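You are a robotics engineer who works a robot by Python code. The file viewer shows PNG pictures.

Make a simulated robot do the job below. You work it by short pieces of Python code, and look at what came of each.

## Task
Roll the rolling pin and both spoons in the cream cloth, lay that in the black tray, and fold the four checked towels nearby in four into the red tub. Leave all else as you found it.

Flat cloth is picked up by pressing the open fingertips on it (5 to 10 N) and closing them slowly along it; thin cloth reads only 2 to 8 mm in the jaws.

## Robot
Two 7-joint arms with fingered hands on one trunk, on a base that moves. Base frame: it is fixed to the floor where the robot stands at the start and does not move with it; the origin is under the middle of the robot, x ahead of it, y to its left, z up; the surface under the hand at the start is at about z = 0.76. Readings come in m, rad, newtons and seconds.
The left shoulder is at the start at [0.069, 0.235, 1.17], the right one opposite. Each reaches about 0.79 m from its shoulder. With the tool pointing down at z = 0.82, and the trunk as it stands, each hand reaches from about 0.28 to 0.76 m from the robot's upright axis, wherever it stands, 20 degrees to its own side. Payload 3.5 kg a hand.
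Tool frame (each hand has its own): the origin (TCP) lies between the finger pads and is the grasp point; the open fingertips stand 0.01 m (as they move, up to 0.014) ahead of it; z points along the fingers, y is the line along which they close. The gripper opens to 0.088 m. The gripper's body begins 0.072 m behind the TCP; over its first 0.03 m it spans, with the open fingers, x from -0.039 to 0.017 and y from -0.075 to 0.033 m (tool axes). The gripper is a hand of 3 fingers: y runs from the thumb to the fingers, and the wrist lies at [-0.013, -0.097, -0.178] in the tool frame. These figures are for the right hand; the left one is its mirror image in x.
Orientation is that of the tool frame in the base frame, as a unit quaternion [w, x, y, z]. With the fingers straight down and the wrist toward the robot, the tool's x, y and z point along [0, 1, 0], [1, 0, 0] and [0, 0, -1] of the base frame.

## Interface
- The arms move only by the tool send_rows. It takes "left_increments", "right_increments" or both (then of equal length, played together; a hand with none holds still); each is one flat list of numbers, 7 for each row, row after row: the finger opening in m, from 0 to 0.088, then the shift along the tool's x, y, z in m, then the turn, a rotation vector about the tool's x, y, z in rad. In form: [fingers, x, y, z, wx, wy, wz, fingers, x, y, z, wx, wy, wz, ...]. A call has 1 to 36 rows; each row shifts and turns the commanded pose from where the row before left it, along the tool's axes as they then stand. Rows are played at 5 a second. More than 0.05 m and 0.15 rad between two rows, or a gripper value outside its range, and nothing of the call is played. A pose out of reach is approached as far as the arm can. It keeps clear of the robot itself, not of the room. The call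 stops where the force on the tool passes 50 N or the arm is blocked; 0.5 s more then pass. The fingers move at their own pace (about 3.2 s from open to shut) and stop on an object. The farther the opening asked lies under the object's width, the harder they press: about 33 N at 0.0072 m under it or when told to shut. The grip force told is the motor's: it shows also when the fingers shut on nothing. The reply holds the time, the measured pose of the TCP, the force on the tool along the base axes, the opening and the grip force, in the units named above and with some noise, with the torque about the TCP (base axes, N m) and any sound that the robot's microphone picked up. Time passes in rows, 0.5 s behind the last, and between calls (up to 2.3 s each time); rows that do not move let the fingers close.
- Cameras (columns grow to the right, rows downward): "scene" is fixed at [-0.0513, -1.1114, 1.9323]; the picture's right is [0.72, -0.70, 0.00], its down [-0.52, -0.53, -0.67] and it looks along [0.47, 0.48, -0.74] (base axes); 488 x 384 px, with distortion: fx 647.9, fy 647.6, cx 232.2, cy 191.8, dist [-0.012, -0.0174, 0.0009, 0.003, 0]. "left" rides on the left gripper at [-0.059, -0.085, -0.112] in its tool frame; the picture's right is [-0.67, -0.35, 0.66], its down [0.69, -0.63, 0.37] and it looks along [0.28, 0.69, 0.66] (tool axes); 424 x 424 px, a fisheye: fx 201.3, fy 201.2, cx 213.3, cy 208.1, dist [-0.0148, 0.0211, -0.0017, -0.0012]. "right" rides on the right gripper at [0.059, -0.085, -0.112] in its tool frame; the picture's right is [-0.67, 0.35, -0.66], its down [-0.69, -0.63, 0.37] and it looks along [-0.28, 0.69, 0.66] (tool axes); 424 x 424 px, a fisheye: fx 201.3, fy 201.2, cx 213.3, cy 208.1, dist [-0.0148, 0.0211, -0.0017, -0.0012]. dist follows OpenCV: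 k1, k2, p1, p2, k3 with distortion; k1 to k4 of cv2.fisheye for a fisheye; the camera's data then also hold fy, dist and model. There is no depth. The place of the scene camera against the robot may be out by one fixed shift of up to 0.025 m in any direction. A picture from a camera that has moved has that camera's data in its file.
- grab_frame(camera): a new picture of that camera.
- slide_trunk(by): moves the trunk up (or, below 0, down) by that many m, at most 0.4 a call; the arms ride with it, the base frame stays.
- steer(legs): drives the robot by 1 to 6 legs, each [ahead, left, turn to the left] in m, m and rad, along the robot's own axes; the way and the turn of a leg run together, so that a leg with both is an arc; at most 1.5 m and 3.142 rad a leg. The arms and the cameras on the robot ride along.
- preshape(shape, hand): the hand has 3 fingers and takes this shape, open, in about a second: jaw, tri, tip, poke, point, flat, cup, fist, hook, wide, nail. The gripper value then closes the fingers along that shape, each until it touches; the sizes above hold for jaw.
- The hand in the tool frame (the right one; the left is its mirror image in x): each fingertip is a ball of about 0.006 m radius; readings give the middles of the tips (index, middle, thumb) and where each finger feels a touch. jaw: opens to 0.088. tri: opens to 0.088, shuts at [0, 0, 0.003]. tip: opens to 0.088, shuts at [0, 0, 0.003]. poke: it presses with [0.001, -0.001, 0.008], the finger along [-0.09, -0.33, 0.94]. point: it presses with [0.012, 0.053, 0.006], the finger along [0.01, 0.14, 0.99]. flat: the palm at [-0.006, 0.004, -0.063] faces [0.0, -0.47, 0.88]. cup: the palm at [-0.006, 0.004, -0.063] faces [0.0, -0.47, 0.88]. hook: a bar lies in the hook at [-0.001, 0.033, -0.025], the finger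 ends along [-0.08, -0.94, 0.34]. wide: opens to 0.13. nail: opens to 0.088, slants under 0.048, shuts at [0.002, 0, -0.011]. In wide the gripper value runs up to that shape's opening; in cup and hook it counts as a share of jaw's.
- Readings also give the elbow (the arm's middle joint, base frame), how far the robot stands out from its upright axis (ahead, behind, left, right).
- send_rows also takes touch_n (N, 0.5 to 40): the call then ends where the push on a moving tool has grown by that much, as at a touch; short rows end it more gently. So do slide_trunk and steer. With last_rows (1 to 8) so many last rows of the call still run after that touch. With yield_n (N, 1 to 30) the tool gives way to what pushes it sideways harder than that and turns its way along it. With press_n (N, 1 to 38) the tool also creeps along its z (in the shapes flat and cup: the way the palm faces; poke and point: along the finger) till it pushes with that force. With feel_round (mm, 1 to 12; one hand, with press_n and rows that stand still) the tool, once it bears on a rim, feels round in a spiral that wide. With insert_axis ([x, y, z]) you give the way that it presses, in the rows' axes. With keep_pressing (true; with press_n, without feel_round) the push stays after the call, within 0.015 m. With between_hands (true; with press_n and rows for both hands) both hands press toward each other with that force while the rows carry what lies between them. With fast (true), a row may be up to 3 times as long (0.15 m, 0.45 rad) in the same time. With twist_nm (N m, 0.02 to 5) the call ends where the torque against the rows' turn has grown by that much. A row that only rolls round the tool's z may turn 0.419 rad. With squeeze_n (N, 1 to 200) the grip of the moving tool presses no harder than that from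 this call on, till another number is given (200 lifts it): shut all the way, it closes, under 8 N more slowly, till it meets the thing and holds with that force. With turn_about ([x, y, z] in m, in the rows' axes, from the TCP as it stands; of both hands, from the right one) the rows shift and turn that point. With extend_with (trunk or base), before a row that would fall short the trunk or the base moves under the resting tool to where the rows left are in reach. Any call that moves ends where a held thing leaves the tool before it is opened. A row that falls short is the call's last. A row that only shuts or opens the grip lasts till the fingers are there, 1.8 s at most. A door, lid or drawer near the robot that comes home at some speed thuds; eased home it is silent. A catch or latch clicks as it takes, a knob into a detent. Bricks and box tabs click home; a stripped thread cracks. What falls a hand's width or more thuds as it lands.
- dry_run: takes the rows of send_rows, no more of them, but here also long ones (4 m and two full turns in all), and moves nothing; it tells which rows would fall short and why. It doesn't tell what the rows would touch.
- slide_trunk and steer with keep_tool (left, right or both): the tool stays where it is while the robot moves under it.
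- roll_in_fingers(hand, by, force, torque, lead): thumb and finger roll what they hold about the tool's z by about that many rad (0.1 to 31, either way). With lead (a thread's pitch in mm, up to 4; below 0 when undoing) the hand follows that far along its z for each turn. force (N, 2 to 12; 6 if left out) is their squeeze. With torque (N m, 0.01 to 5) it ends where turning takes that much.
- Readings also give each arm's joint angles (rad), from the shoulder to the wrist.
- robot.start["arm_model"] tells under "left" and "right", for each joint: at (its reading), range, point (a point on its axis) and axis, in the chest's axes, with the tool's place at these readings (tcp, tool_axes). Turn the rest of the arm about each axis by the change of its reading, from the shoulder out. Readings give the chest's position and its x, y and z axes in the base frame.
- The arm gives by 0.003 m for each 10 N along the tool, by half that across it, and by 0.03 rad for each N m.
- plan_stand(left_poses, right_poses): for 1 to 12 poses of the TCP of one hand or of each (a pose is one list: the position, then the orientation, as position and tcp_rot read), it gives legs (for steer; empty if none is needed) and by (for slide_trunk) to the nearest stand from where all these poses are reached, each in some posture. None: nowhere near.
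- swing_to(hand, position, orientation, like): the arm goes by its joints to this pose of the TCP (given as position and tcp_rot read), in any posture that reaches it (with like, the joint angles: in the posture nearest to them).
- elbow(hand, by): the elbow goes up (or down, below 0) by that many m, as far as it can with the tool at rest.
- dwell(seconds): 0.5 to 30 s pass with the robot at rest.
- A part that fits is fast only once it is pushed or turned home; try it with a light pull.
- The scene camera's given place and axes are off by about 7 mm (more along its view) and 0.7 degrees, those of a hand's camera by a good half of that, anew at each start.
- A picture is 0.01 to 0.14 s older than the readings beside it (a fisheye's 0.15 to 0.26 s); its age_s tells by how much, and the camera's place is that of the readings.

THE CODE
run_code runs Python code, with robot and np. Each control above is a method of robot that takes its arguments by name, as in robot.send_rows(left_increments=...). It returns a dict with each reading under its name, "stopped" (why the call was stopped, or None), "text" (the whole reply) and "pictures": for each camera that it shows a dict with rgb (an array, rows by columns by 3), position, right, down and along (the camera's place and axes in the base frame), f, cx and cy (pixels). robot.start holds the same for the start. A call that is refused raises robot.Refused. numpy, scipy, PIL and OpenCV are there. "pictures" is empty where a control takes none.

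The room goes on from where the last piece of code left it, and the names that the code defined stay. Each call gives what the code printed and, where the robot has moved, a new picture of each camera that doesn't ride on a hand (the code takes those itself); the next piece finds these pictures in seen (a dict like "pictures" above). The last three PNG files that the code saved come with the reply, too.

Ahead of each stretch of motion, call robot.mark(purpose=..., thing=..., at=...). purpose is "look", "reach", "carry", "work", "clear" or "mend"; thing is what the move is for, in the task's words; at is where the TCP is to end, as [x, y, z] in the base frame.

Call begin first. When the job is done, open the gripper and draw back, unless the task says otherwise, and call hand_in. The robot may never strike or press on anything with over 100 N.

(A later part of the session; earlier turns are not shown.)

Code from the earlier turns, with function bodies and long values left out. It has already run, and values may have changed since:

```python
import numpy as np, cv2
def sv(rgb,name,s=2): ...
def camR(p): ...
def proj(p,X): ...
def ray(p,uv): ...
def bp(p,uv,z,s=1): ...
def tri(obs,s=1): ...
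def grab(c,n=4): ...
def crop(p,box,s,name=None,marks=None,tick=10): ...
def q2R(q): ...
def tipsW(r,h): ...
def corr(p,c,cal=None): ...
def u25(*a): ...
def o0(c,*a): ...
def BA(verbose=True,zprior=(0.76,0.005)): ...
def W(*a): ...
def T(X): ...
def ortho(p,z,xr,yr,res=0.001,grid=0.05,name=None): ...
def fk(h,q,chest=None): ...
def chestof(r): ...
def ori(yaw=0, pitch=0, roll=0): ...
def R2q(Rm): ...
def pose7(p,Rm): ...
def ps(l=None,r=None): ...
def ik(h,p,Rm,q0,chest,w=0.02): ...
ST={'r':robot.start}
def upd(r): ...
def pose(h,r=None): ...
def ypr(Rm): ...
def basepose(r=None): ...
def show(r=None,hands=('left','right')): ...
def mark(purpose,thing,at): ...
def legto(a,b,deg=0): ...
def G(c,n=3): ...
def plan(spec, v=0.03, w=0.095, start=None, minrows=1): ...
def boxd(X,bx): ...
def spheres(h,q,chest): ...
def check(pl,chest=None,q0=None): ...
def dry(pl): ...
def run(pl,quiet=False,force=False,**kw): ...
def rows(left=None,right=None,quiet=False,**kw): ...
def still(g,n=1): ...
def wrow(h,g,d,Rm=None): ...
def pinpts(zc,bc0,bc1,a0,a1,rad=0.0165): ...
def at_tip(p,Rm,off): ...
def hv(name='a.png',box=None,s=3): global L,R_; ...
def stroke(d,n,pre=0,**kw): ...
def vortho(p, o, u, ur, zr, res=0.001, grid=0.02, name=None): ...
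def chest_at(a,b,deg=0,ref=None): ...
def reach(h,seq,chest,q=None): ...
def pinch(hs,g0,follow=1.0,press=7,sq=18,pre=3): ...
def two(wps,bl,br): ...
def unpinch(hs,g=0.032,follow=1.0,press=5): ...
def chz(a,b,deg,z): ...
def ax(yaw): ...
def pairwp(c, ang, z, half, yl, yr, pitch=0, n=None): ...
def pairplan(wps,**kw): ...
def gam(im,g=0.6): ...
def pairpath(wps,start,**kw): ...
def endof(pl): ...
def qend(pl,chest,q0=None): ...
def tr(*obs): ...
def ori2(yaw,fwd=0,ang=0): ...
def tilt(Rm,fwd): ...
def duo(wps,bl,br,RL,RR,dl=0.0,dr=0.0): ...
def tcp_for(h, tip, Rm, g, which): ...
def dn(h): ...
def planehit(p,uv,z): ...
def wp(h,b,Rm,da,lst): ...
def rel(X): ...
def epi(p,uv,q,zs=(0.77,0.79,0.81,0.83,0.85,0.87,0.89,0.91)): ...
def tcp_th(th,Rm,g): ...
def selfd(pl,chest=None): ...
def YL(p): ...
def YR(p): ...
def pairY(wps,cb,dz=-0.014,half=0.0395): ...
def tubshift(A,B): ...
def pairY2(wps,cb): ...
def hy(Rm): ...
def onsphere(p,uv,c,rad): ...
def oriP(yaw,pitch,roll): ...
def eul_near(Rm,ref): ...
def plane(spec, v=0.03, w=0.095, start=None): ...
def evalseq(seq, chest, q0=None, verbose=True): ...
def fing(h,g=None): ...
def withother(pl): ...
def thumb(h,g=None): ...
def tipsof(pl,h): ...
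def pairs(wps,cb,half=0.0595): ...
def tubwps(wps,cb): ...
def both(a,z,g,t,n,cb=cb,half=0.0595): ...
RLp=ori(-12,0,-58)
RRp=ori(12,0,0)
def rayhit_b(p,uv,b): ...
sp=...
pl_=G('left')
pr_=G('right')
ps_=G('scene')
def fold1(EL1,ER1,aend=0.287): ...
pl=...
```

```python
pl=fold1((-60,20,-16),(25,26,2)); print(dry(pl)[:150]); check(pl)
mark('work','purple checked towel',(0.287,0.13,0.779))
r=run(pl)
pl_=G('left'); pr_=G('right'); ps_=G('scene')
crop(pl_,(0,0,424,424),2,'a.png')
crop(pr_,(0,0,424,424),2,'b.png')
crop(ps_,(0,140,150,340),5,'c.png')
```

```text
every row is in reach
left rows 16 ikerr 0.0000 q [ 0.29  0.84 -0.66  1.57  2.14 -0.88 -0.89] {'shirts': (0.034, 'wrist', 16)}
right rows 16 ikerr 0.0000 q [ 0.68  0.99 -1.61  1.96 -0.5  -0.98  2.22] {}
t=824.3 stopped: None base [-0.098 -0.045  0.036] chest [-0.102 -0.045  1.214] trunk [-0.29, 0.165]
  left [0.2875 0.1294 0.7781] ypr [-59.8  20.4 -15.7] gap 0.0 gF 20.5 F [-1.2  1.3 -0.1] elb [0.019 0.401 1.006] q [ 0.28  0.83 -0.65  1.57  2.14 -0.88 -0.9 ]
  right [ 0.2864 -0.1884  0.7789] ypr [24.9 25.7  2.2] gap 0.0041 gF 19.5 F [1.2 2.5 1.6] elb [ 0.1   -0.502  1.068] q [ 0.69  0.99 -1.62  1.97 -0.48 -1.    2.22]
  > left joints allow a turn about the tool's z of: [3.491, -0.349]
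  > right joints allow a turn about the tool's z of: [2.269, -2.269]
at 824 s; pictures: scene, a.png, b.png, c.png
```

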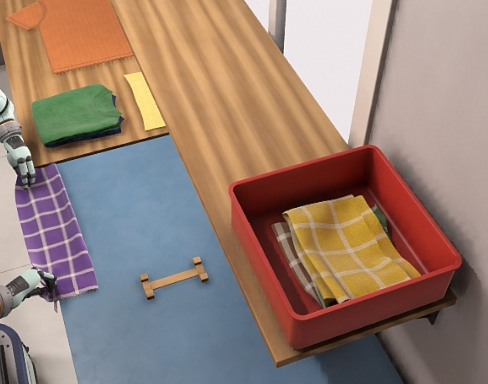

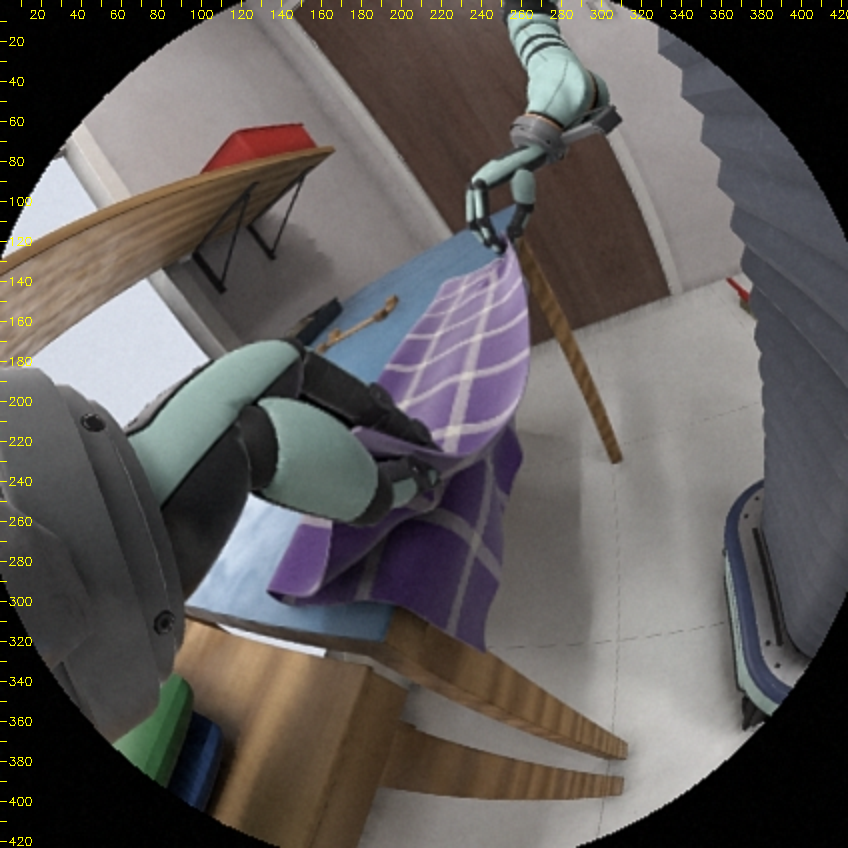

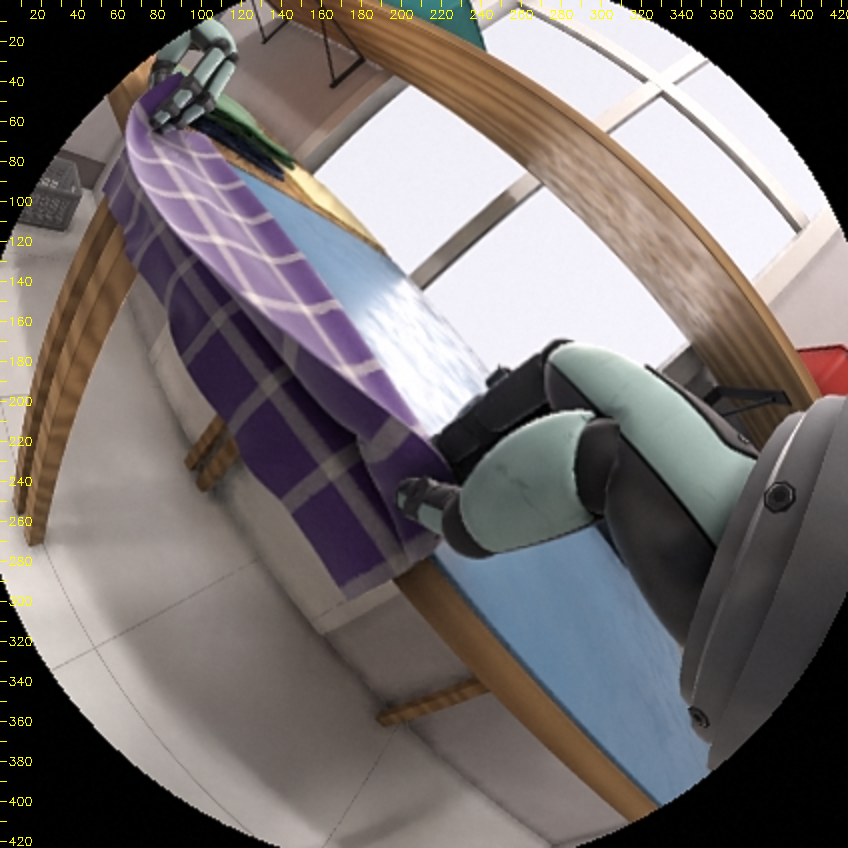

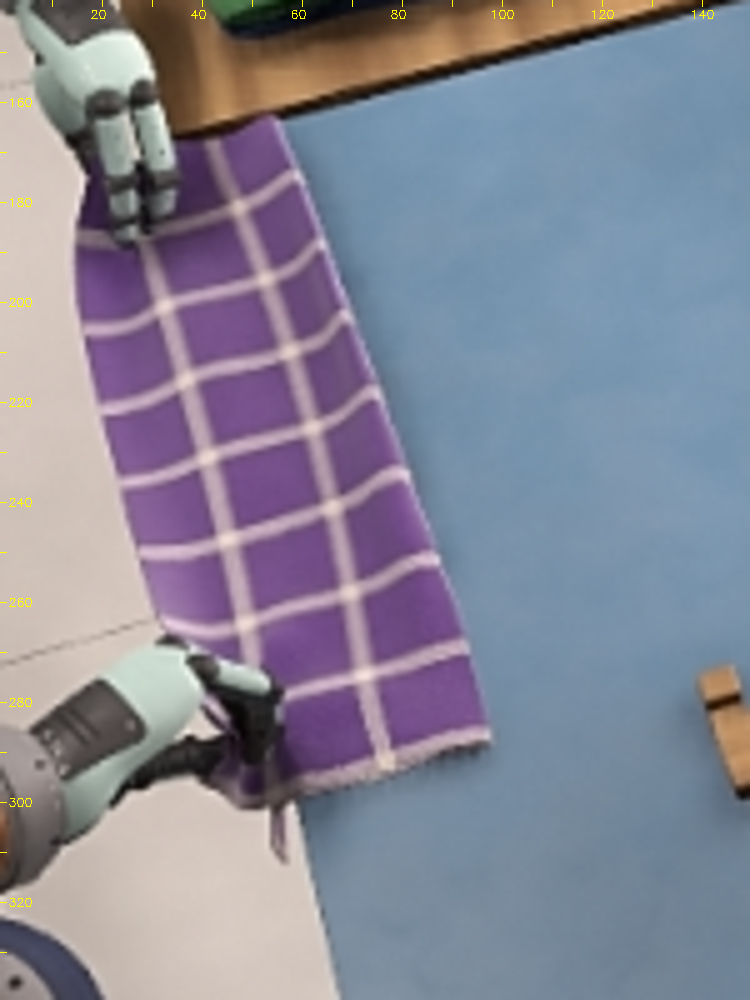

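```python
ortho(ps_,0.77,(0.22,0.46),(-0.28,0.22),res=0.0006,grid=0.02,name='a.png')
for uv in [(98,287),(55,163),(77,292),(42.5,167),(53,298),(29,186),(70,259),(49,264),(53,196),(33,200)]: print(uv,planehit(ps_,uv,0.772))
print('BR',tr((ps_,(56.5,312)),(pr_,(171,299))))
print('BL',tr((pl_,(241,326)),(pr_,(51,98))))
print('crease L',tr((pl_,(134,295)),(ps_,(55,163))))
print('s4 bottom left', planehit(pl_,(181,299),0.762), 's5',planehit(pl_,(227,316),0.755))
```

```text
(98, 287) [ 0.392 -0.219  0.772]
(55, 163) [0.37  0.18  0.772]
(77, 292) [ 0.348 -0.216  0.772]
(42.5, 167) [0.339 0.177 0.772]
(53, 298) [ 0.298 -0.213  0.772]
(29, 186) [0.298 0.124 0.772]
(70, 259) [ 0.35  -0.126  0.772]
(49, 264) [ 0.305 -0.124  0.772]
(53, 196) [0.347 0.071 0.772]
(33, 200) [0.3   0.075 0.772]
[ 0.2946 -0.2085  0.7141] [array([ 0.2, -0.7]), array([-0.1,  1.6])]
BR [ 0.2946 -0.2085  0.7141]
[0.2995 0.1658 0.69  ] [array([-0.7, -0.2]), array([-0.4,  0.1])]
BL [0.2995 0.1658 0.69  ]
[0.3696 0.177  0.7725] [array([-1.8,  0.2]), array([-0.2,  0.7])]
crease L [0.3696 0.177  0.7725]
s4 bottom left [0.314 0.172 0.762] s5 [0.273 0.181 0.755]
at 824 s; pictures: a.png
```

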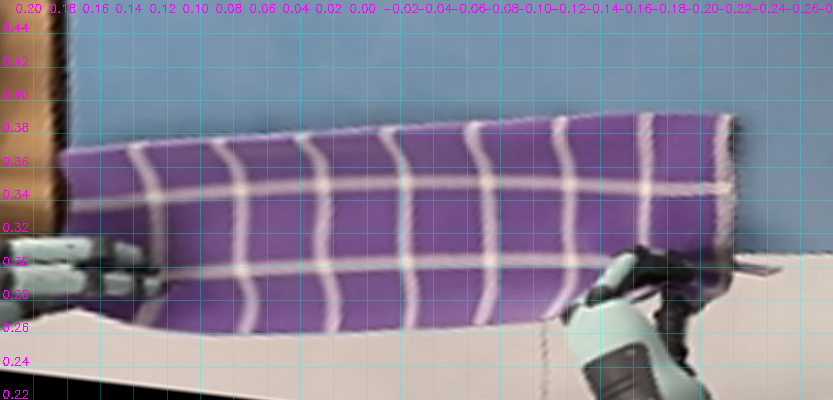

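```python
e1L=np.array([-60,20,-16.]); e1R=np.array([25,26,2.]); e0L=np.array([-14,6,-54.]); e0R=np.array([12,6,-1.])
path=[(0.303,0.806,0.12),(0.34,0.85,0.45),(0.395,0.878,0.8),(0.445,0.876,0.97),(0.481,0.864,1.0)]
L=[((a-0.007*s,0.13-0.008*s,z),tuple(e1L+(e0L-e1L)*s),0) for a,z,s in path]
Rr=[((a+0.008*s,-0.188-0.009*s,z),tuple(e1R+(e0R-e1R)*s),0) for a,z,s in path]
pl=plane({'left':L,'right':Rr},v=0.017); print(dry(pl)[:150]); check(pl)
mark('mend','purple checked towel',(0.474,0.122,0.864))
r=run(pl)
pl_=G('left'); pr_=G('right'); ps_=G('scene')
crop(pl_,(100,124,424,424),2.6,'a.png')
crop(pr_,(0,100,300,424),2.6,'b.png')
crop(ps_,(20,140,150,330),5,'c.png')
```

```text
every row is in reach
left rows 15 ikerr 0.0000 q [ 0.71  0.68 -0.69  1.01  2.4  -0.85 -0.19] {'shirts': (0.034, 'wrist', 0)}
right rows 15 ikerr 0.0000 q [ 1.34  0.83 -1.69  1.51  0.78 -0.78  1.61] {}
t=828.1 stopped: None base [-0.098 -0.045  0.036] chest [-0.1   -0.045  1.215] trunk [-0.29, 0.165]
  left [0.4745 0.1218 0.8635] ypr [-14.4   5.8 -53.9] gap 0.0 gF 19.5 F [-1.5  2.3 -1.2] elb [0.138 0.346 1.037] q [ 0.71  0.68 -0.69  1.03  2.4  -0.86 -0.18]
  right [ 0.4896 -0.1967  0.8653] ypr [12.   6.2 -1.2] gap 0.0043 gF 20.6 F [1.3 0.5 0.6] elb [ 0.219 -0.425  1.176] q [ 1.31  0.84 -1.65  1.54  0.78 -0.82  1.61]
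  > left joints allow a turn about the tool's z of: [0.524, -2.094]
  > right joints allow a turn about the tool's z of: [1.571, -1.745]
at 828 s; pictures: scene, a.png, b.png, c.png
```

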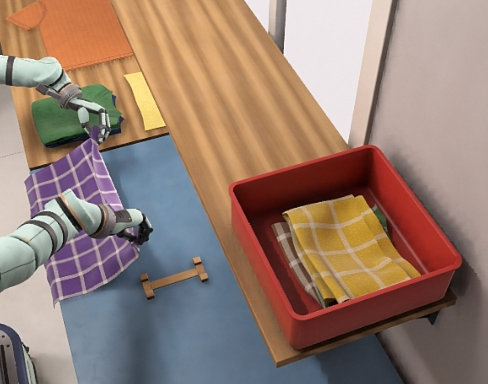

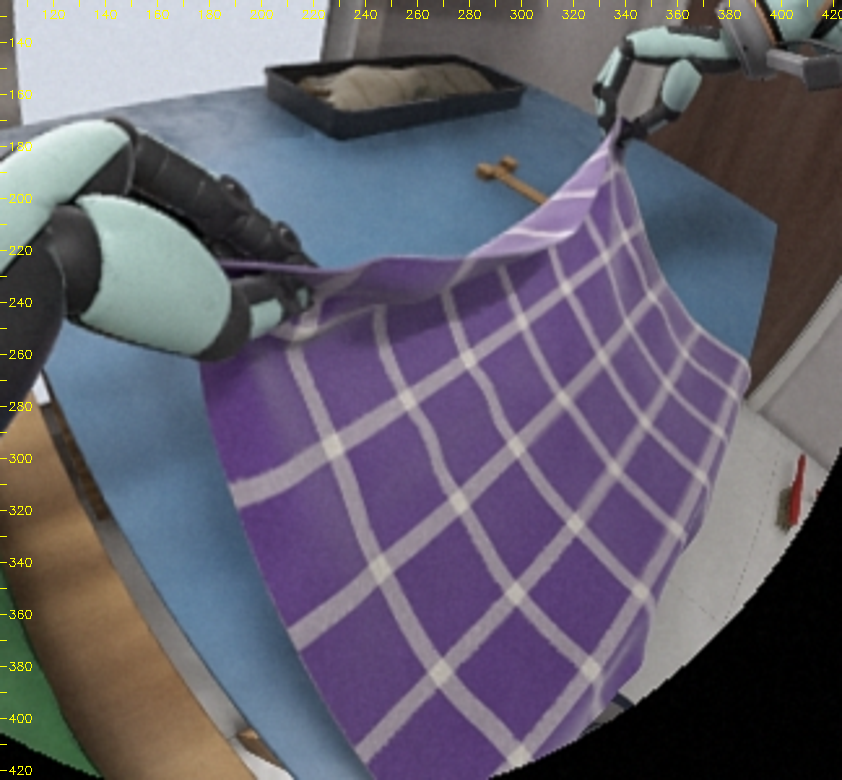

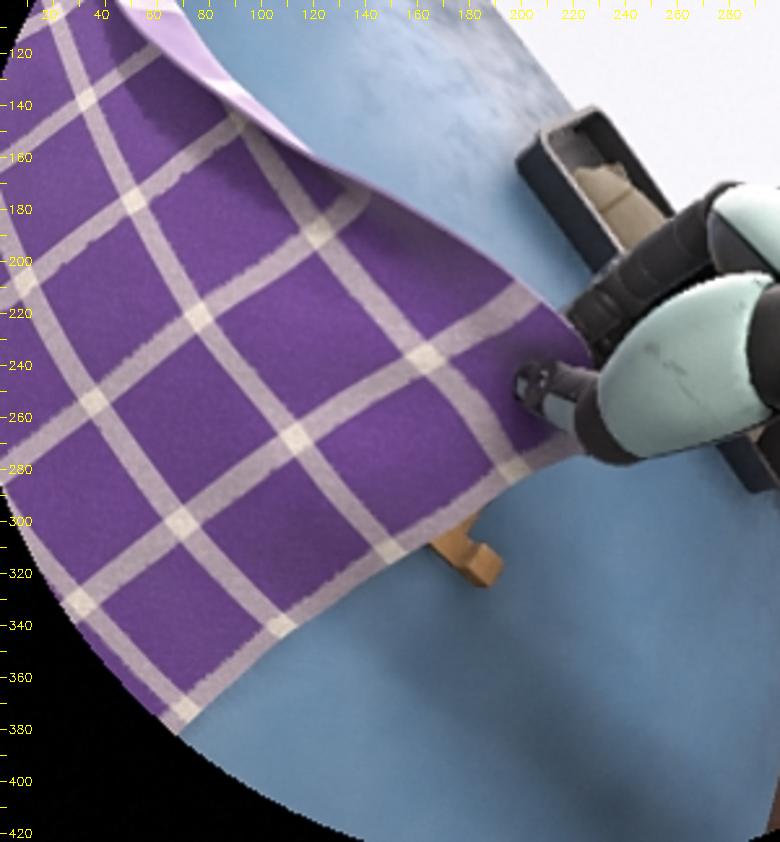

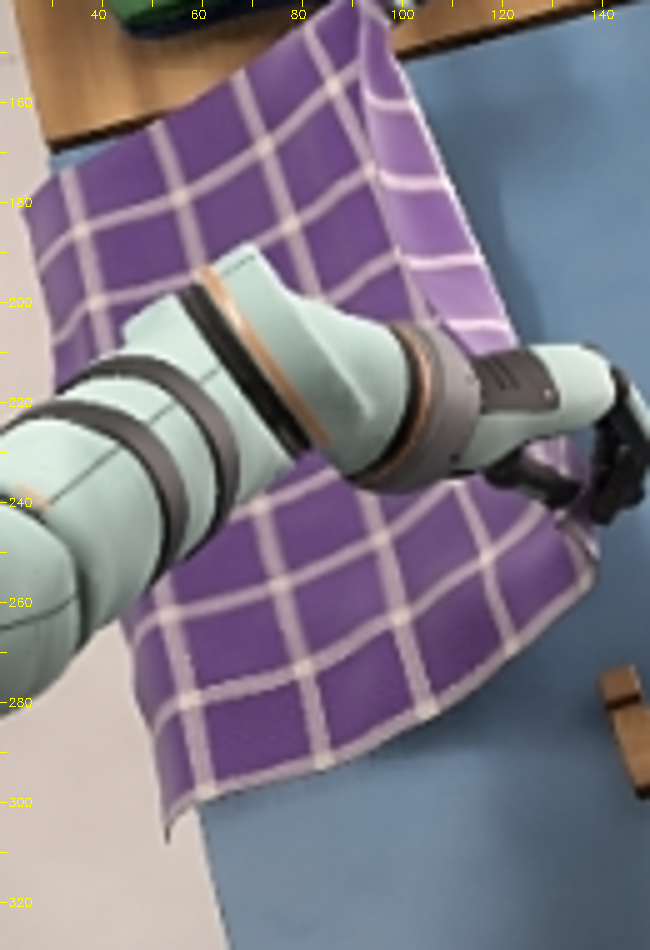

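```python
e0L=np.array([-14,6,-54.]); e0R=np.array([12,6,-1.]); e1L=np.array([-60,20,-16.]); e1R=np.array([27,24,3.])
path=[(0.502,0.842,0.08,3),(0.494,0.828,0.22,2),(0.46,0.846,0.42,3),(0.42,0.856,0.6,3),(0.378,0.846,0.78,3),(0.343,0.819,0.92,3),(0.322,0.794,0.98,2),(0.312,0.780,1.0,2)]
L=[((a-0.007*(1-s),0.122+0.007*s,z),tuple(e0L+(e1L-e0L)*s),0,n) for a,z,s,n in path]
Rr=[((a+0.007*(1-s),-0.197+0.008*s,z),tuple(e0R+(e1R-e0R)*s),0,n) for a,z,s,n in path]
pl=plane({'left':L,'right':Rr},v=0.016); print(dry(pl)[:150]); check(pl)
```

```text
every row is in reach
left rows 22 ikerr 0.0000 q [ 0.34  0.78 -0.63  1.47  2.15 -0.94 -0.88] {'shirts': (0.021, 'wrist', 22)}
right rows 22 ikerr 0.0000 q [ 0.57  0.98 -1.37  1.9  -0.45 -0.72  1.96] {}
at 829 s; pictures: scene
```

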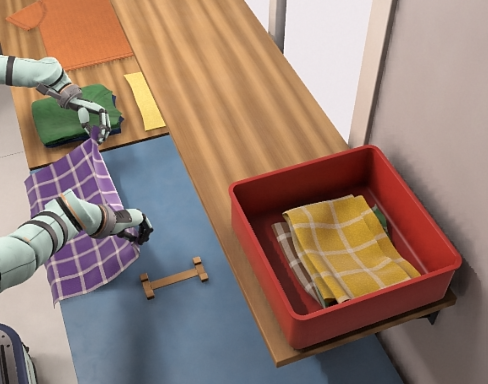

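```python
e1L=np.array([-58,15,-14.])
L=[((a-0.007*(1-s),0.122+0.007*s,z),tuple(e0L+(e1L-e0L)*s),0,n) for a,z,s,n in path]
pl=plane({'left':L,'right':Rr},v=0.016); check(pl)
mark('work','purple checked towel',(0.312,0.129,0.78))
r=run(pl)
pl_=G('left'); pr_=G('right'); ps_=G('scene')
crop(pl_,(100,100,324,374),3.4,'a.png')
crop(pr_,(30,30,290,330),3.2,'b.png')
ortho(ps_,0.77,(0.22,0.46),(-0.28,0.22),res=0.0006,grid=0.02,name='c.png')
```

```text
left rows 22 ikerr 0.0000 q [ 0.38  0.85 -0.73  1.56  1.99 -0.81 -0.72] {'shirts': (0.033, 'wrist', 22)}
right rows 22 ikerr 0.0000 q [ 0.57  0.98 -1.37  1.9  -0.45 -0.72  1.96] {}
t=833.7 stopped: None base [-0.098 -0.045  0.036] chest [-0.101 -0.045  1.214] trunk [-0.29, 0.165]
  left [0.3121 0.1283 0.7797] ypr [-57.4  15.2 -14.2] gap 0.0 gF 19.7 F [-1.9  1.1  0.3] elb [0.046 0.403 1.019] q [ 0.38  0.86 -0.74  1.57  2.   -0.79 -0.72]
  right [ 0.3116 -0.1891  0.7795] ypr [27.1 24.1  3.2] gap 0.0041 gF 20.0 F [-0.4  1.7  1.5] elb [ 0.078 -0.506  1.054] q [ 0.57  0.98 -1.37  1.91 -0.44 -0.72  1.95]
  > left joints allow a turn about the tool's z of: [3.665, -0.175]
  > right joints allow a turn about the tool's z of: [2.269, -4.712]
at 834 s; pictures: scene, a.png, b.png, c.png
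```

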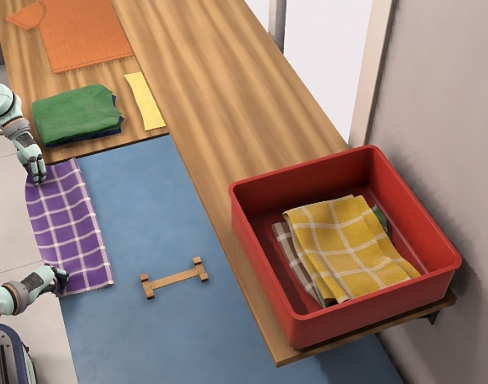

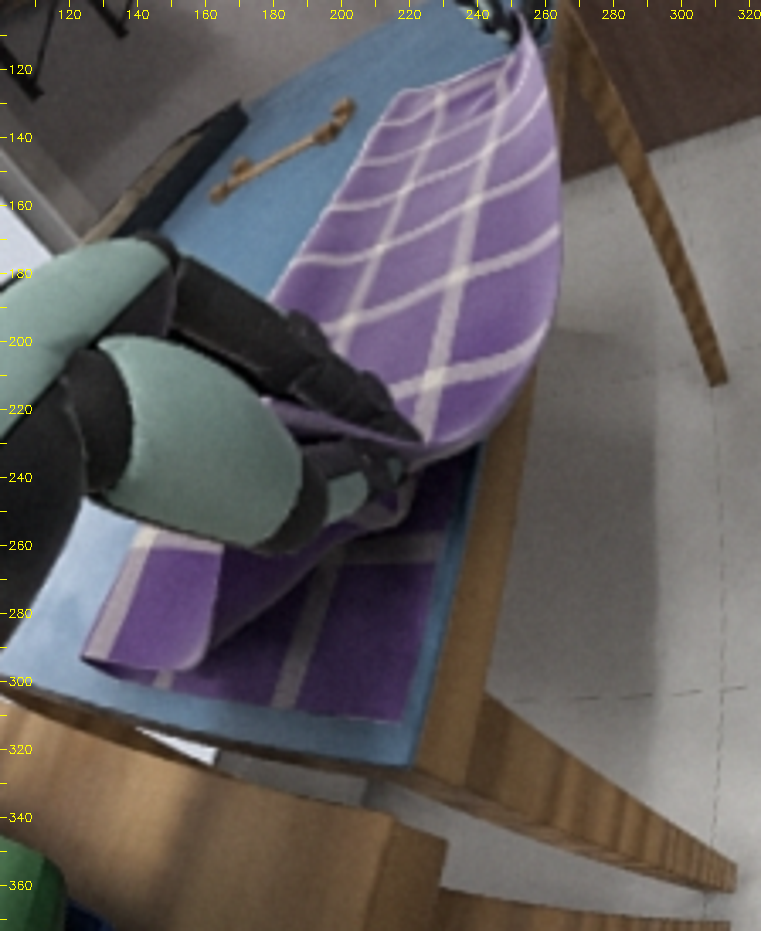

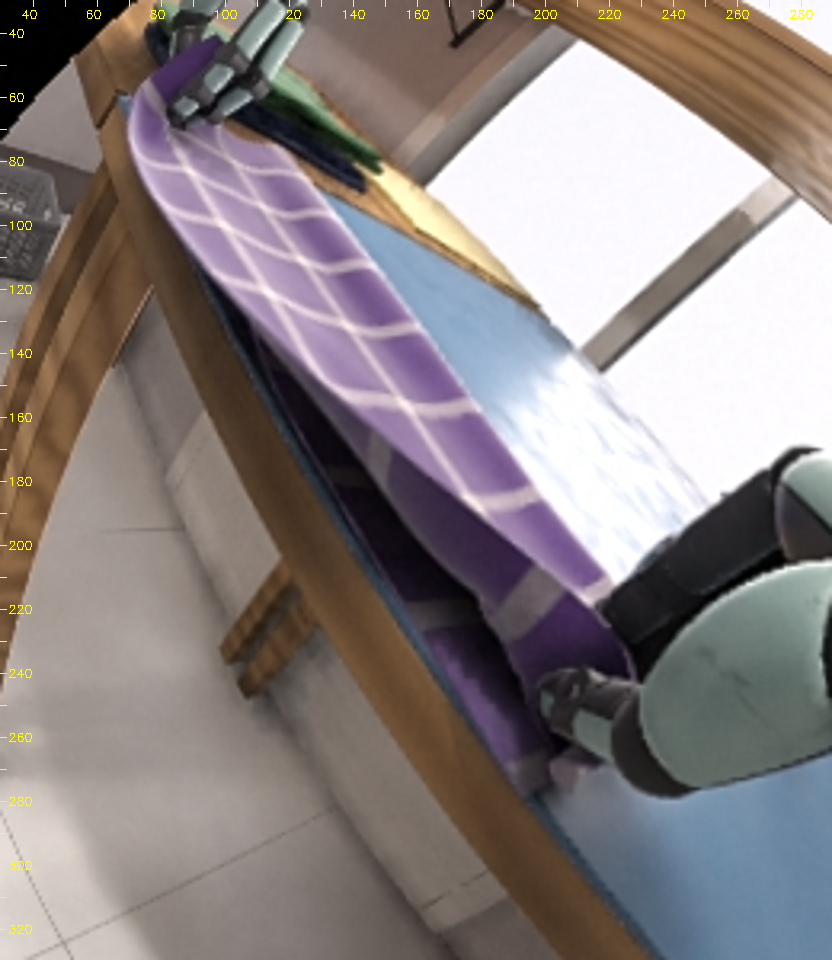

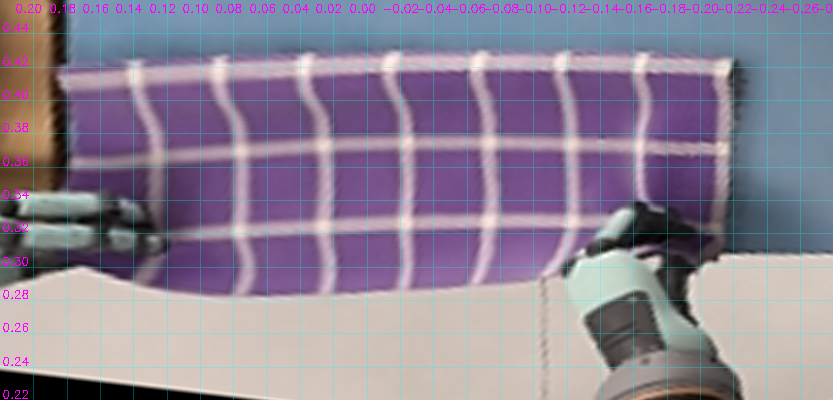

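```python
RLf=ori(-57.4,12,-12); RRf=ori(27,20,3)
pl=plan({'left':[((0.326,0.129,0.784),RLf,0,2),((0.338,0.1295,0.777),RLf,0,2)],'right':[((0.325,-0.189,0.784),RRf,0,2),((0.336,-0.1895,0.777),RRf,0,2)]},v=0.012)
check(pl)
mark('work','purple checked towel',(0.338,0.1295,0.777))
r=run(pl)
pl_=G('left'); pr_=G('right'); ps_=G('scene')
crop(pl_,(100,100,324,374),3.4,'a.png')
crop(pr_,(30,30,290,330),3.2,'b.png')
ortho(ps_,0.77,(0.22,0.46),(-0.28,0.22),res=0.0006,grid=0.02,name='c.png')
```

```text
left rows 4 ikerr 0.0000 q [ 0.47  0.83 -0.78  1.49  1.92 -0.81 -0.65] {'table': (0.047, 'finger', 4), 'shirts': (0.03, 'wrist', 4)}
right rows 4 ikerr 0.0000 q [ 0.69  0.96 -1.43  1.84 -0.28 -0.68  1.89] {}
t=835.2 stopped: None base [-0.098 -0.045  0.036] chest [-0.101 -0.045  1.214] trunk [-0.29, 0.165]
  left [0.3375 0.1283 0.7769] ypr [-57.9  12.3 -11.9] gap 0.0 gF 19.5 F [-2.1  0.8 -0.3] elb [0.068 0.393 1.023] q [ 0.47  0.83 -0.78  1.5   1.93 -0.81 -0.66]
  right [ 0.336  -0.1898  0.7776] ypr [27.1 19.9  2.9] gap 0.0041 gF 19.5 F [-0.6  0.9  2.4] elb [ 0.104 -0.498  1.066] q [ 0.68  0.97 -1.41  1.86 -0.26 -0.69  1.86]
  > left joints allow a turn about the tool's z of: [3.665, -0.175]
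  > right joints allow a turn about the tool's z of: [2.269, -4.887]
at 835 s; pictures: scene, a.png, b.png, c.png
```

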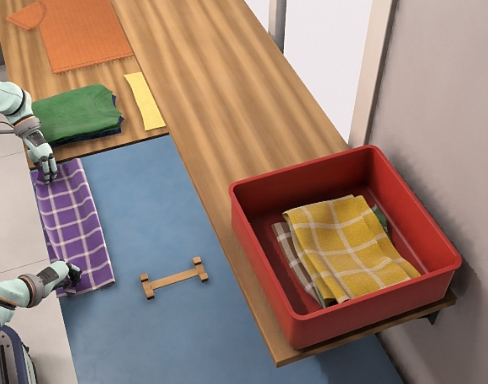

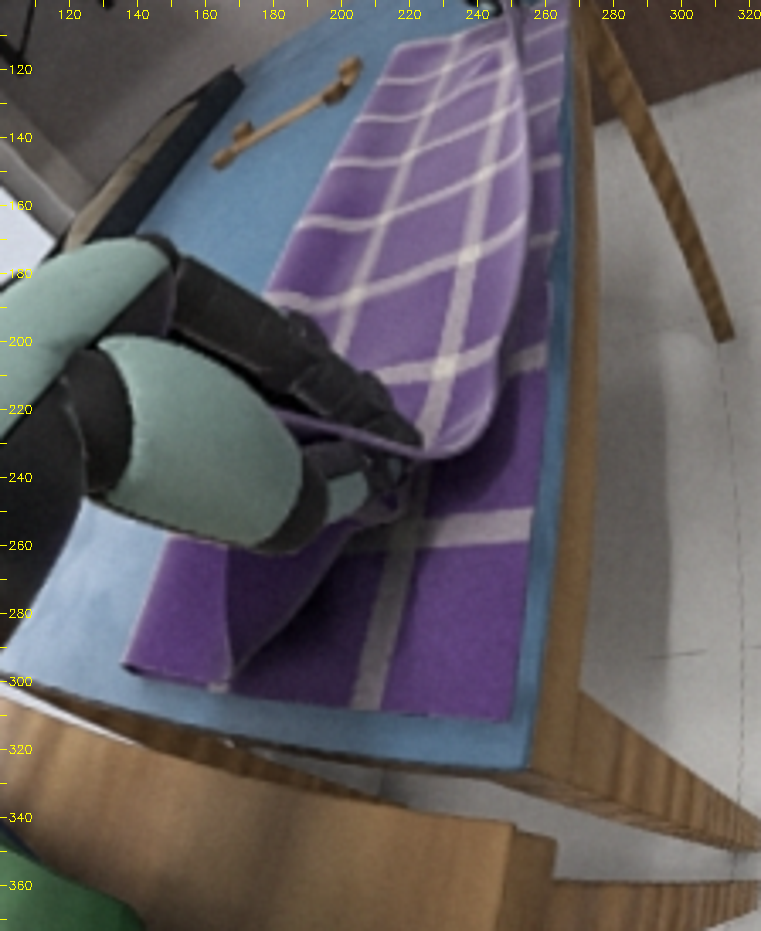

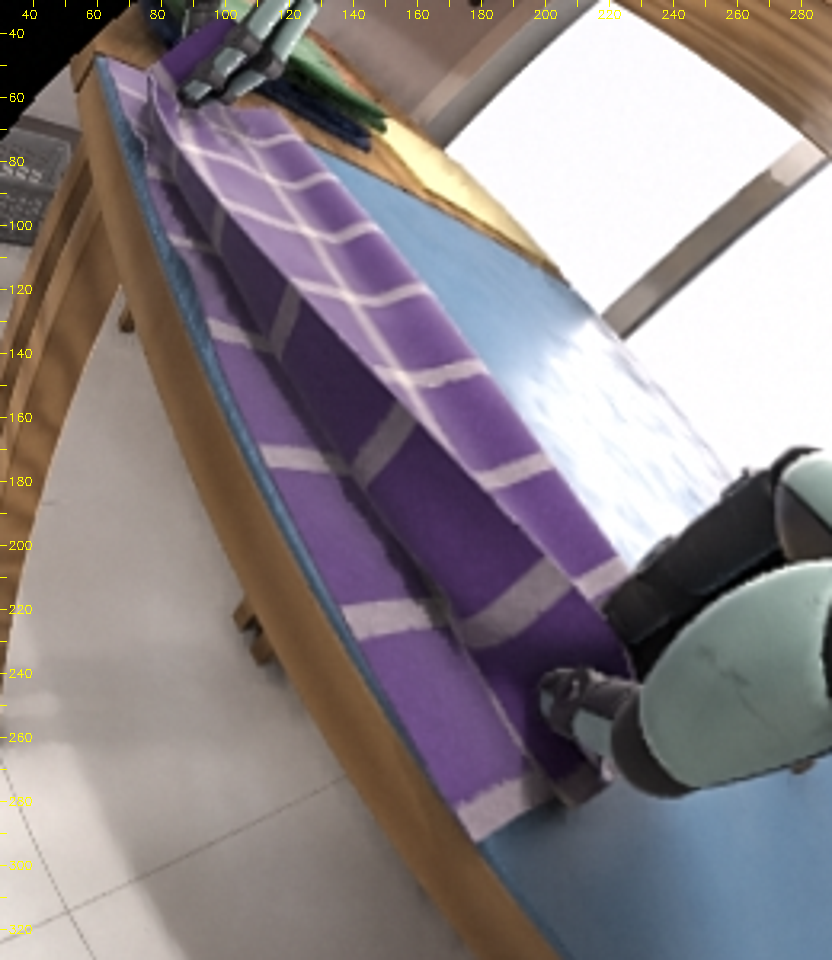

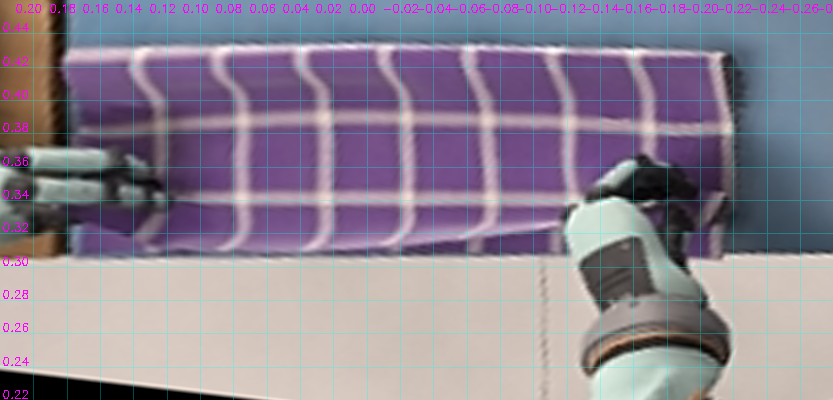

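```python
mark('work','purple checked towel',(0.316,0.13,0.772))
r=rows(left=still(0,3)+[wrow('left',0,(-0.0055,0,0))]*4,right=still(0,3)+[wrow('right',0,(-0.0055,0,0))]*4,press_n=4.5)
pl_=G('left'); pr_=G('right'); ps_=G('scene')
crop(pl_,(100,100,324,374),3.4,'a.png')
crop(pr_,(30,30,290,330),3.2,'b.png')
ortho(ps_,0.77,(0.22,0.46),(-0.28,0.22),res=0.0006,grid=0.02,name='c.png')
```

```text
t=837.2 stopped: None base [-0.098 -0.045  0.036] chest [-0.102 -0.045  1.214] trunk [-0.29, 0.165]
  left [0.3156 0.1263 0.7709] ypr [-57.8  12.1 -11.9] gap 0.0 gF 19.7 F [0.1 1.7 5.3] elb [0.054 0.4   1.021] q [ 0.42  0.86 -0.79  1.57  1.88 -0.76 -0.64]
  right [ 0.3155 -0.1888  0.7726] ypr [27.1 20.   2.9] gap 0.0041 gF 20.6 F [ 1.5  1.3 -2.1] elb [ 0.092 -0.501  1.059] q [ 0.62  0.97 -1.4   1.89 -0.29 -0.73  1.86]
  > left joints allow a turn about the tool's z of: [3.665, -0.175]
  > right joints allow a turn about the tool's z of: [2.094, -4.887]
at 837 s; pictures: scene, a.png, b.png, c.png
```

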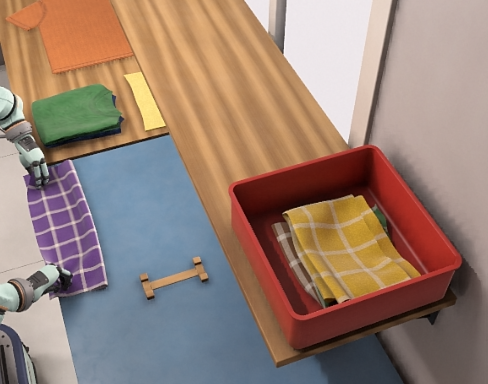

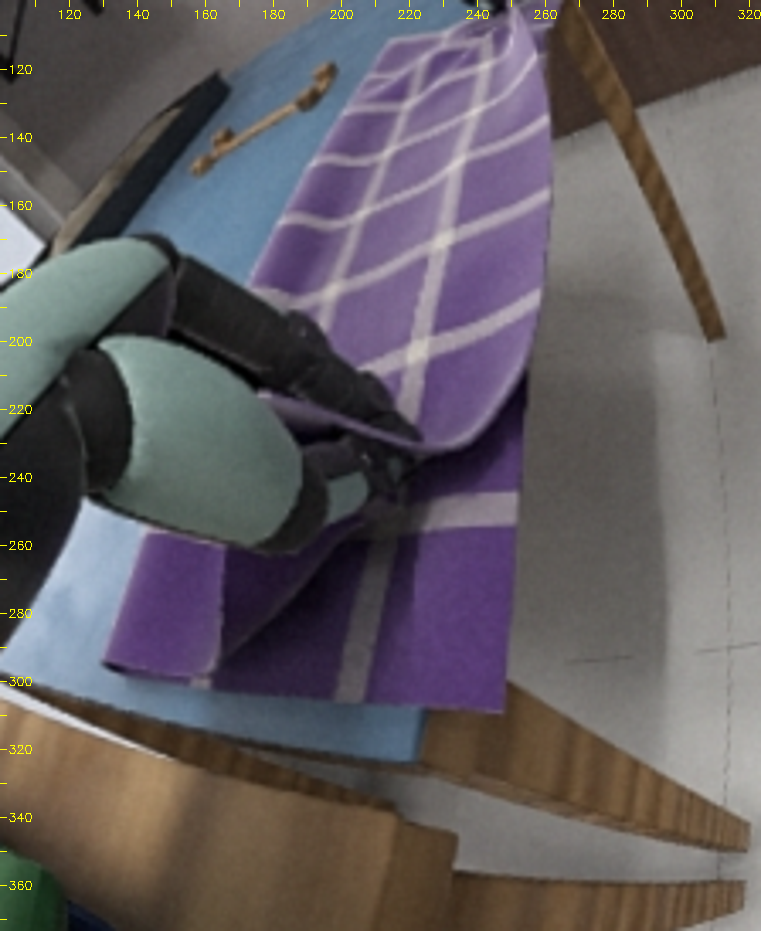

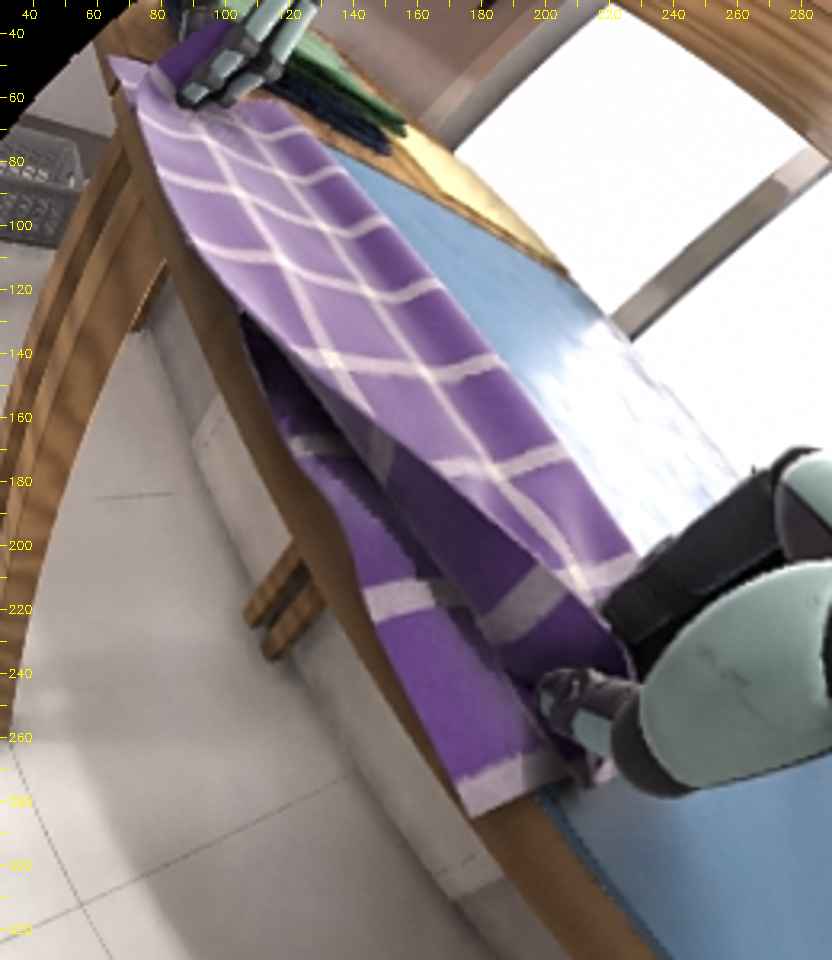

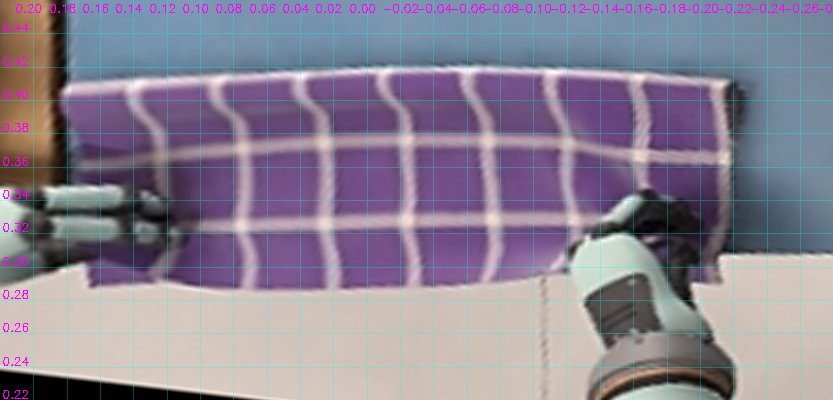

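```python
pl=plan({'left':[((0.3145,0.128,0.779),RLf,0.022,4),((0.311,0.134,0.785),RLf,0.046,4),((0.300,0.148,0.797),ori(-55,18,-9),0.06,3),((0.292,0.152,0.825),ori(-52,24,-6),0.06,2)],
         'right':[((0.3145,-0.1895,0.781),RRf,0.022,4),((0.311,-0.192,0.789),ori(30,18,3),0.046,4),((0.303,-0.202,0.802),ori(33,14,4),0.06,3),((0.305,-0.212,0.832),ori(35,8,4),0.06,2)]},v=0.015)
check(pl)
mark('clear','purple checked towel',(0.292,0.152,0.825))
r=run(pl)
pl_=G('left'); pr_=G('right'); ps_=G('scene')
crop(pl_,(100,60,344,374),3,'a.png')
crop(pr_,(30,30,290,330),3.2,'b.png')
ortho(ps_,0.77,(0.22,0.46),(-0.28,0.22),res=0.0006,grid=0.02,name='c.png')
```

```text
left rows 14 ikerr 0.0000 q [ 0.14  0.97 -0.58  1.85  1.85 -0.53 -0.78] {'table': (0.041, 'finger', 0), 'shirts': (0.031, 'wrist', 0)}
right rows 14 ikerr 0.0000 q [ 1.04  1.18 -1.69  2.07  0.18 -0.59  1.64] {'table': (0.048, 'finger', 0)}
t=840.7 stopped: None base [-0.098 -0.045  0.036] chest [-0.101 -0.045  1.214] trunk [-0.29, 0.165]
  left [0.2916 0.152  0.823 ] ypr [-52.   23.5  -6. ] gap 0.0602 gF 0.1 F [0.6 1.  0.4] elb [-0.019  0.436  1.034] q [ 0.14  0.99 -0.59  1.86  1.84 -0.52 -0.78]
  right [ 0.3052 -0.2118  0.8312] ypr [35.1  8.   4. ] gap 0.0583 gF 0.1 F [ 0.6  2.1 -0.6] elb [ 0.133 -0.52   1.16 ] q [ 1.01  1.18 -1.65  2.08  0.2  -0.6   1.6 ]
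  > left joints allow a turn about the tool's z of: [4.014, -0.175]
  > right joints allow a turn about the tool's z of: [2.094, -5.061]
at 841 s; pictures: scene, a.png, b.png, c.png
```

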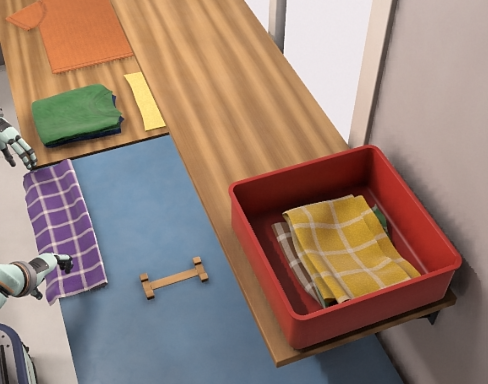

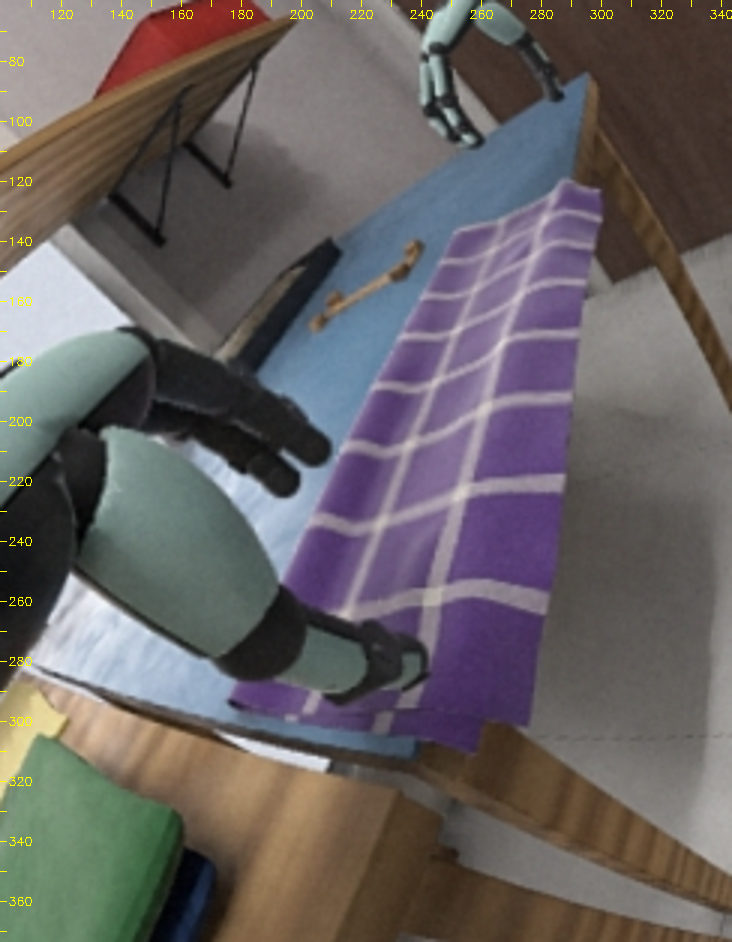

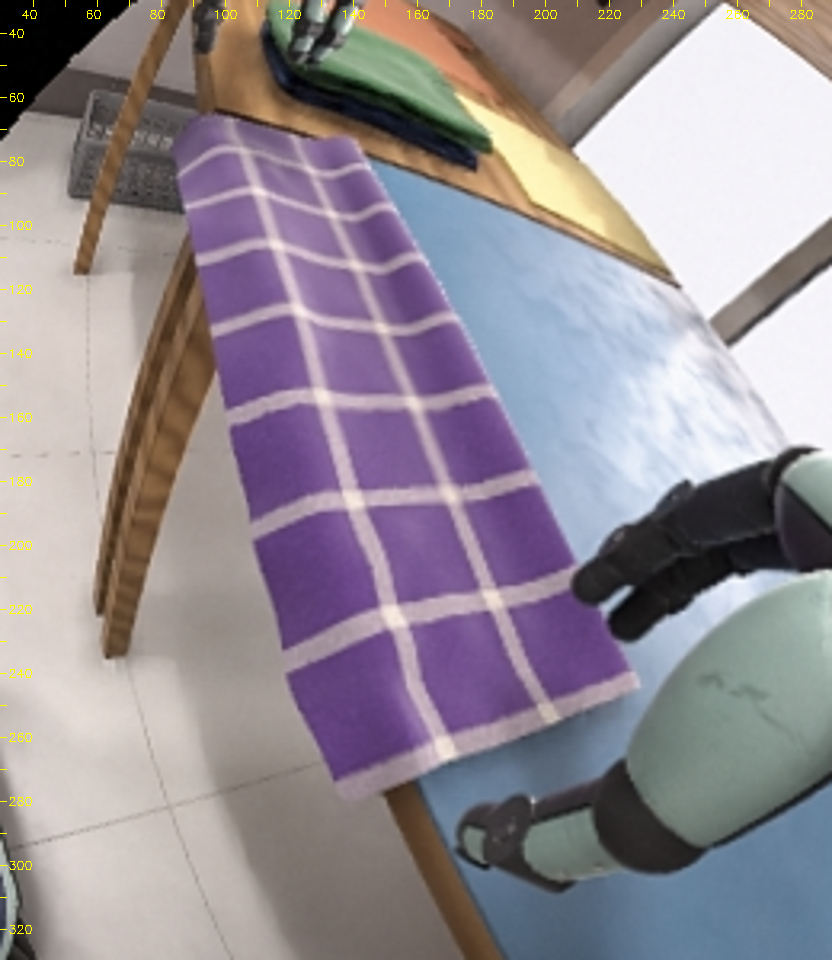

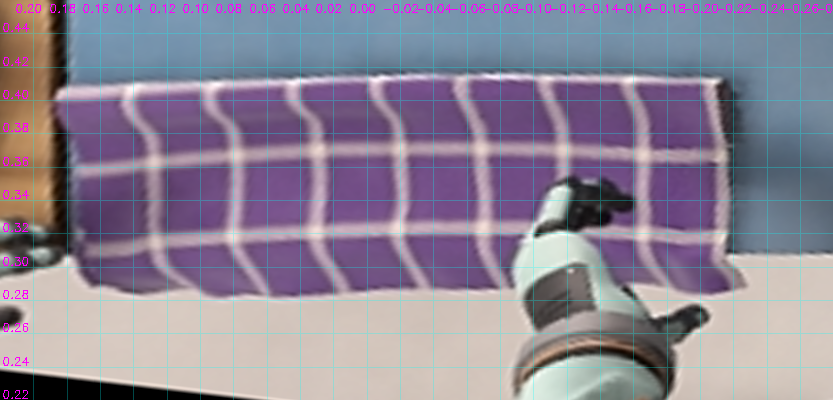

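```python
print('top corner',tr((pl_,(276,301)),(pr_,(85,75))))
print('crease L',tr((pl_,(176,294)),(pr_,(141,74))))
print('crease R',tr((pl_,(251,137)),(pr_,(229,244))))
print('top corner R',tr((pl_,(300,123)),(pr_,(136,279))))
for nm,a,b in [('s1x7',(243.5,258),(106,77.5)),('s1x6',(254,224),(109,89)),('s2x6',(224,232),(134,96.5)),('cr6',(204,233),(152,95)),('cr7',(194,256),(145,82)),('edge7',(282,262),(86,84)),('edge6',(287.5,220),(88,94)),('s1 R',(284,125),(169,263.5)),('s2 R',(266,133),(201,253))]:
    print(nm,end=' '); tr((pl_,a),(pr_,b))
for z in (0.762,0.755,0.75): print('bottom corner',z,planehit(pl_,(257,310),z))
print('table edge',planehit(pl_,(238,310),0.76),'bottom s5',planehit(pl_,(226.5,303.5),0.762),'top s1',planehit(pl_,(238,296),0.768),'top s2',planehit(pl_,(203,297),0.768))
crop(pl_,(160,240,300,330),6.5,'a.png')
print(T(ST['r']['chest position']) if 'chest position' in ST['r'] else '')
```

```text
[0.2781 0.1664 0.7433] [array([-2.2, -0.3]), array([-1. ,  0.4])]
top corner [0.2781 0.1664 0.7433]
[0.3995 0.1828 0.7727] [array([-0.6, -0.2]), array([-0.3,  0.2])]
crease L [0.3995 0.1828 0.7727]
[ 0.4089 -0.2098  0.7779] [array([1. , 0.3]), array([ 1.7, -1. ])]
crease R [ 0.4089 -0.2098  0.7779]
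[ 0.2848 -0.2084  0.7517] [array([ 0.3, -0. ]), array([ 0.7, -0.3])]
top corner R [ 0.2848 -0.2084  0.7517]
s1x7 [0.3129 0.1298 0.7669] [array([0.4, 0.1]), array([ 0.2, -0.1])]
s1x6 [0.3133 0.0844 0.7687] [array([0.6, 0.1]), array([ 0.4, -0.2])]
s2x6 [0.3652 0.0844 0.767 ] [array([1.3, 0.4]), array([ 0.9, -0.5])]
cr6 [0.398  0.0873 0.7777] [array([0.2, 0.1]), array([ 0.1, -0.1])]
cr7 [0.3909 0.1286 0.7799] [array([-0.7, -0.3]), array([-0.4,  0.3])]
edge7 [0.2795 0.1255 0.7464] [array([-0.6, -0.1]), array([-0.3,  0.2])]
edge6 [0.2785 0.0766 0.755 ] [array([-0.4, -0. ]), array([-0.3,  0.1])]
s1 R [ 0.3189 -0.2058  0.7658] [array([0.4, 0. ]), array([ 0.8, -0.3])]
s2 R [ 0.3671 -0.2065  0.7683] [array([1.3, 0.3]), array([ 2.3, -1.3])]
bottom corner 0.762 [0.279 0.183 0.762]
bottom corner 0.755 [0.284 0.181 0.755]
bottom corner 0.75 [0.288 0.179 0.75 ]
table edge [0.301 0.184 0.76 ] bottom s5 [0.317 0.18  0.762] top s1 [0.3   0.173 0.768] top s2 [0.349 0.179 0.768]
[-0.1015 -0.0453  1.2136]
at 841 s; pictures: a.png
```

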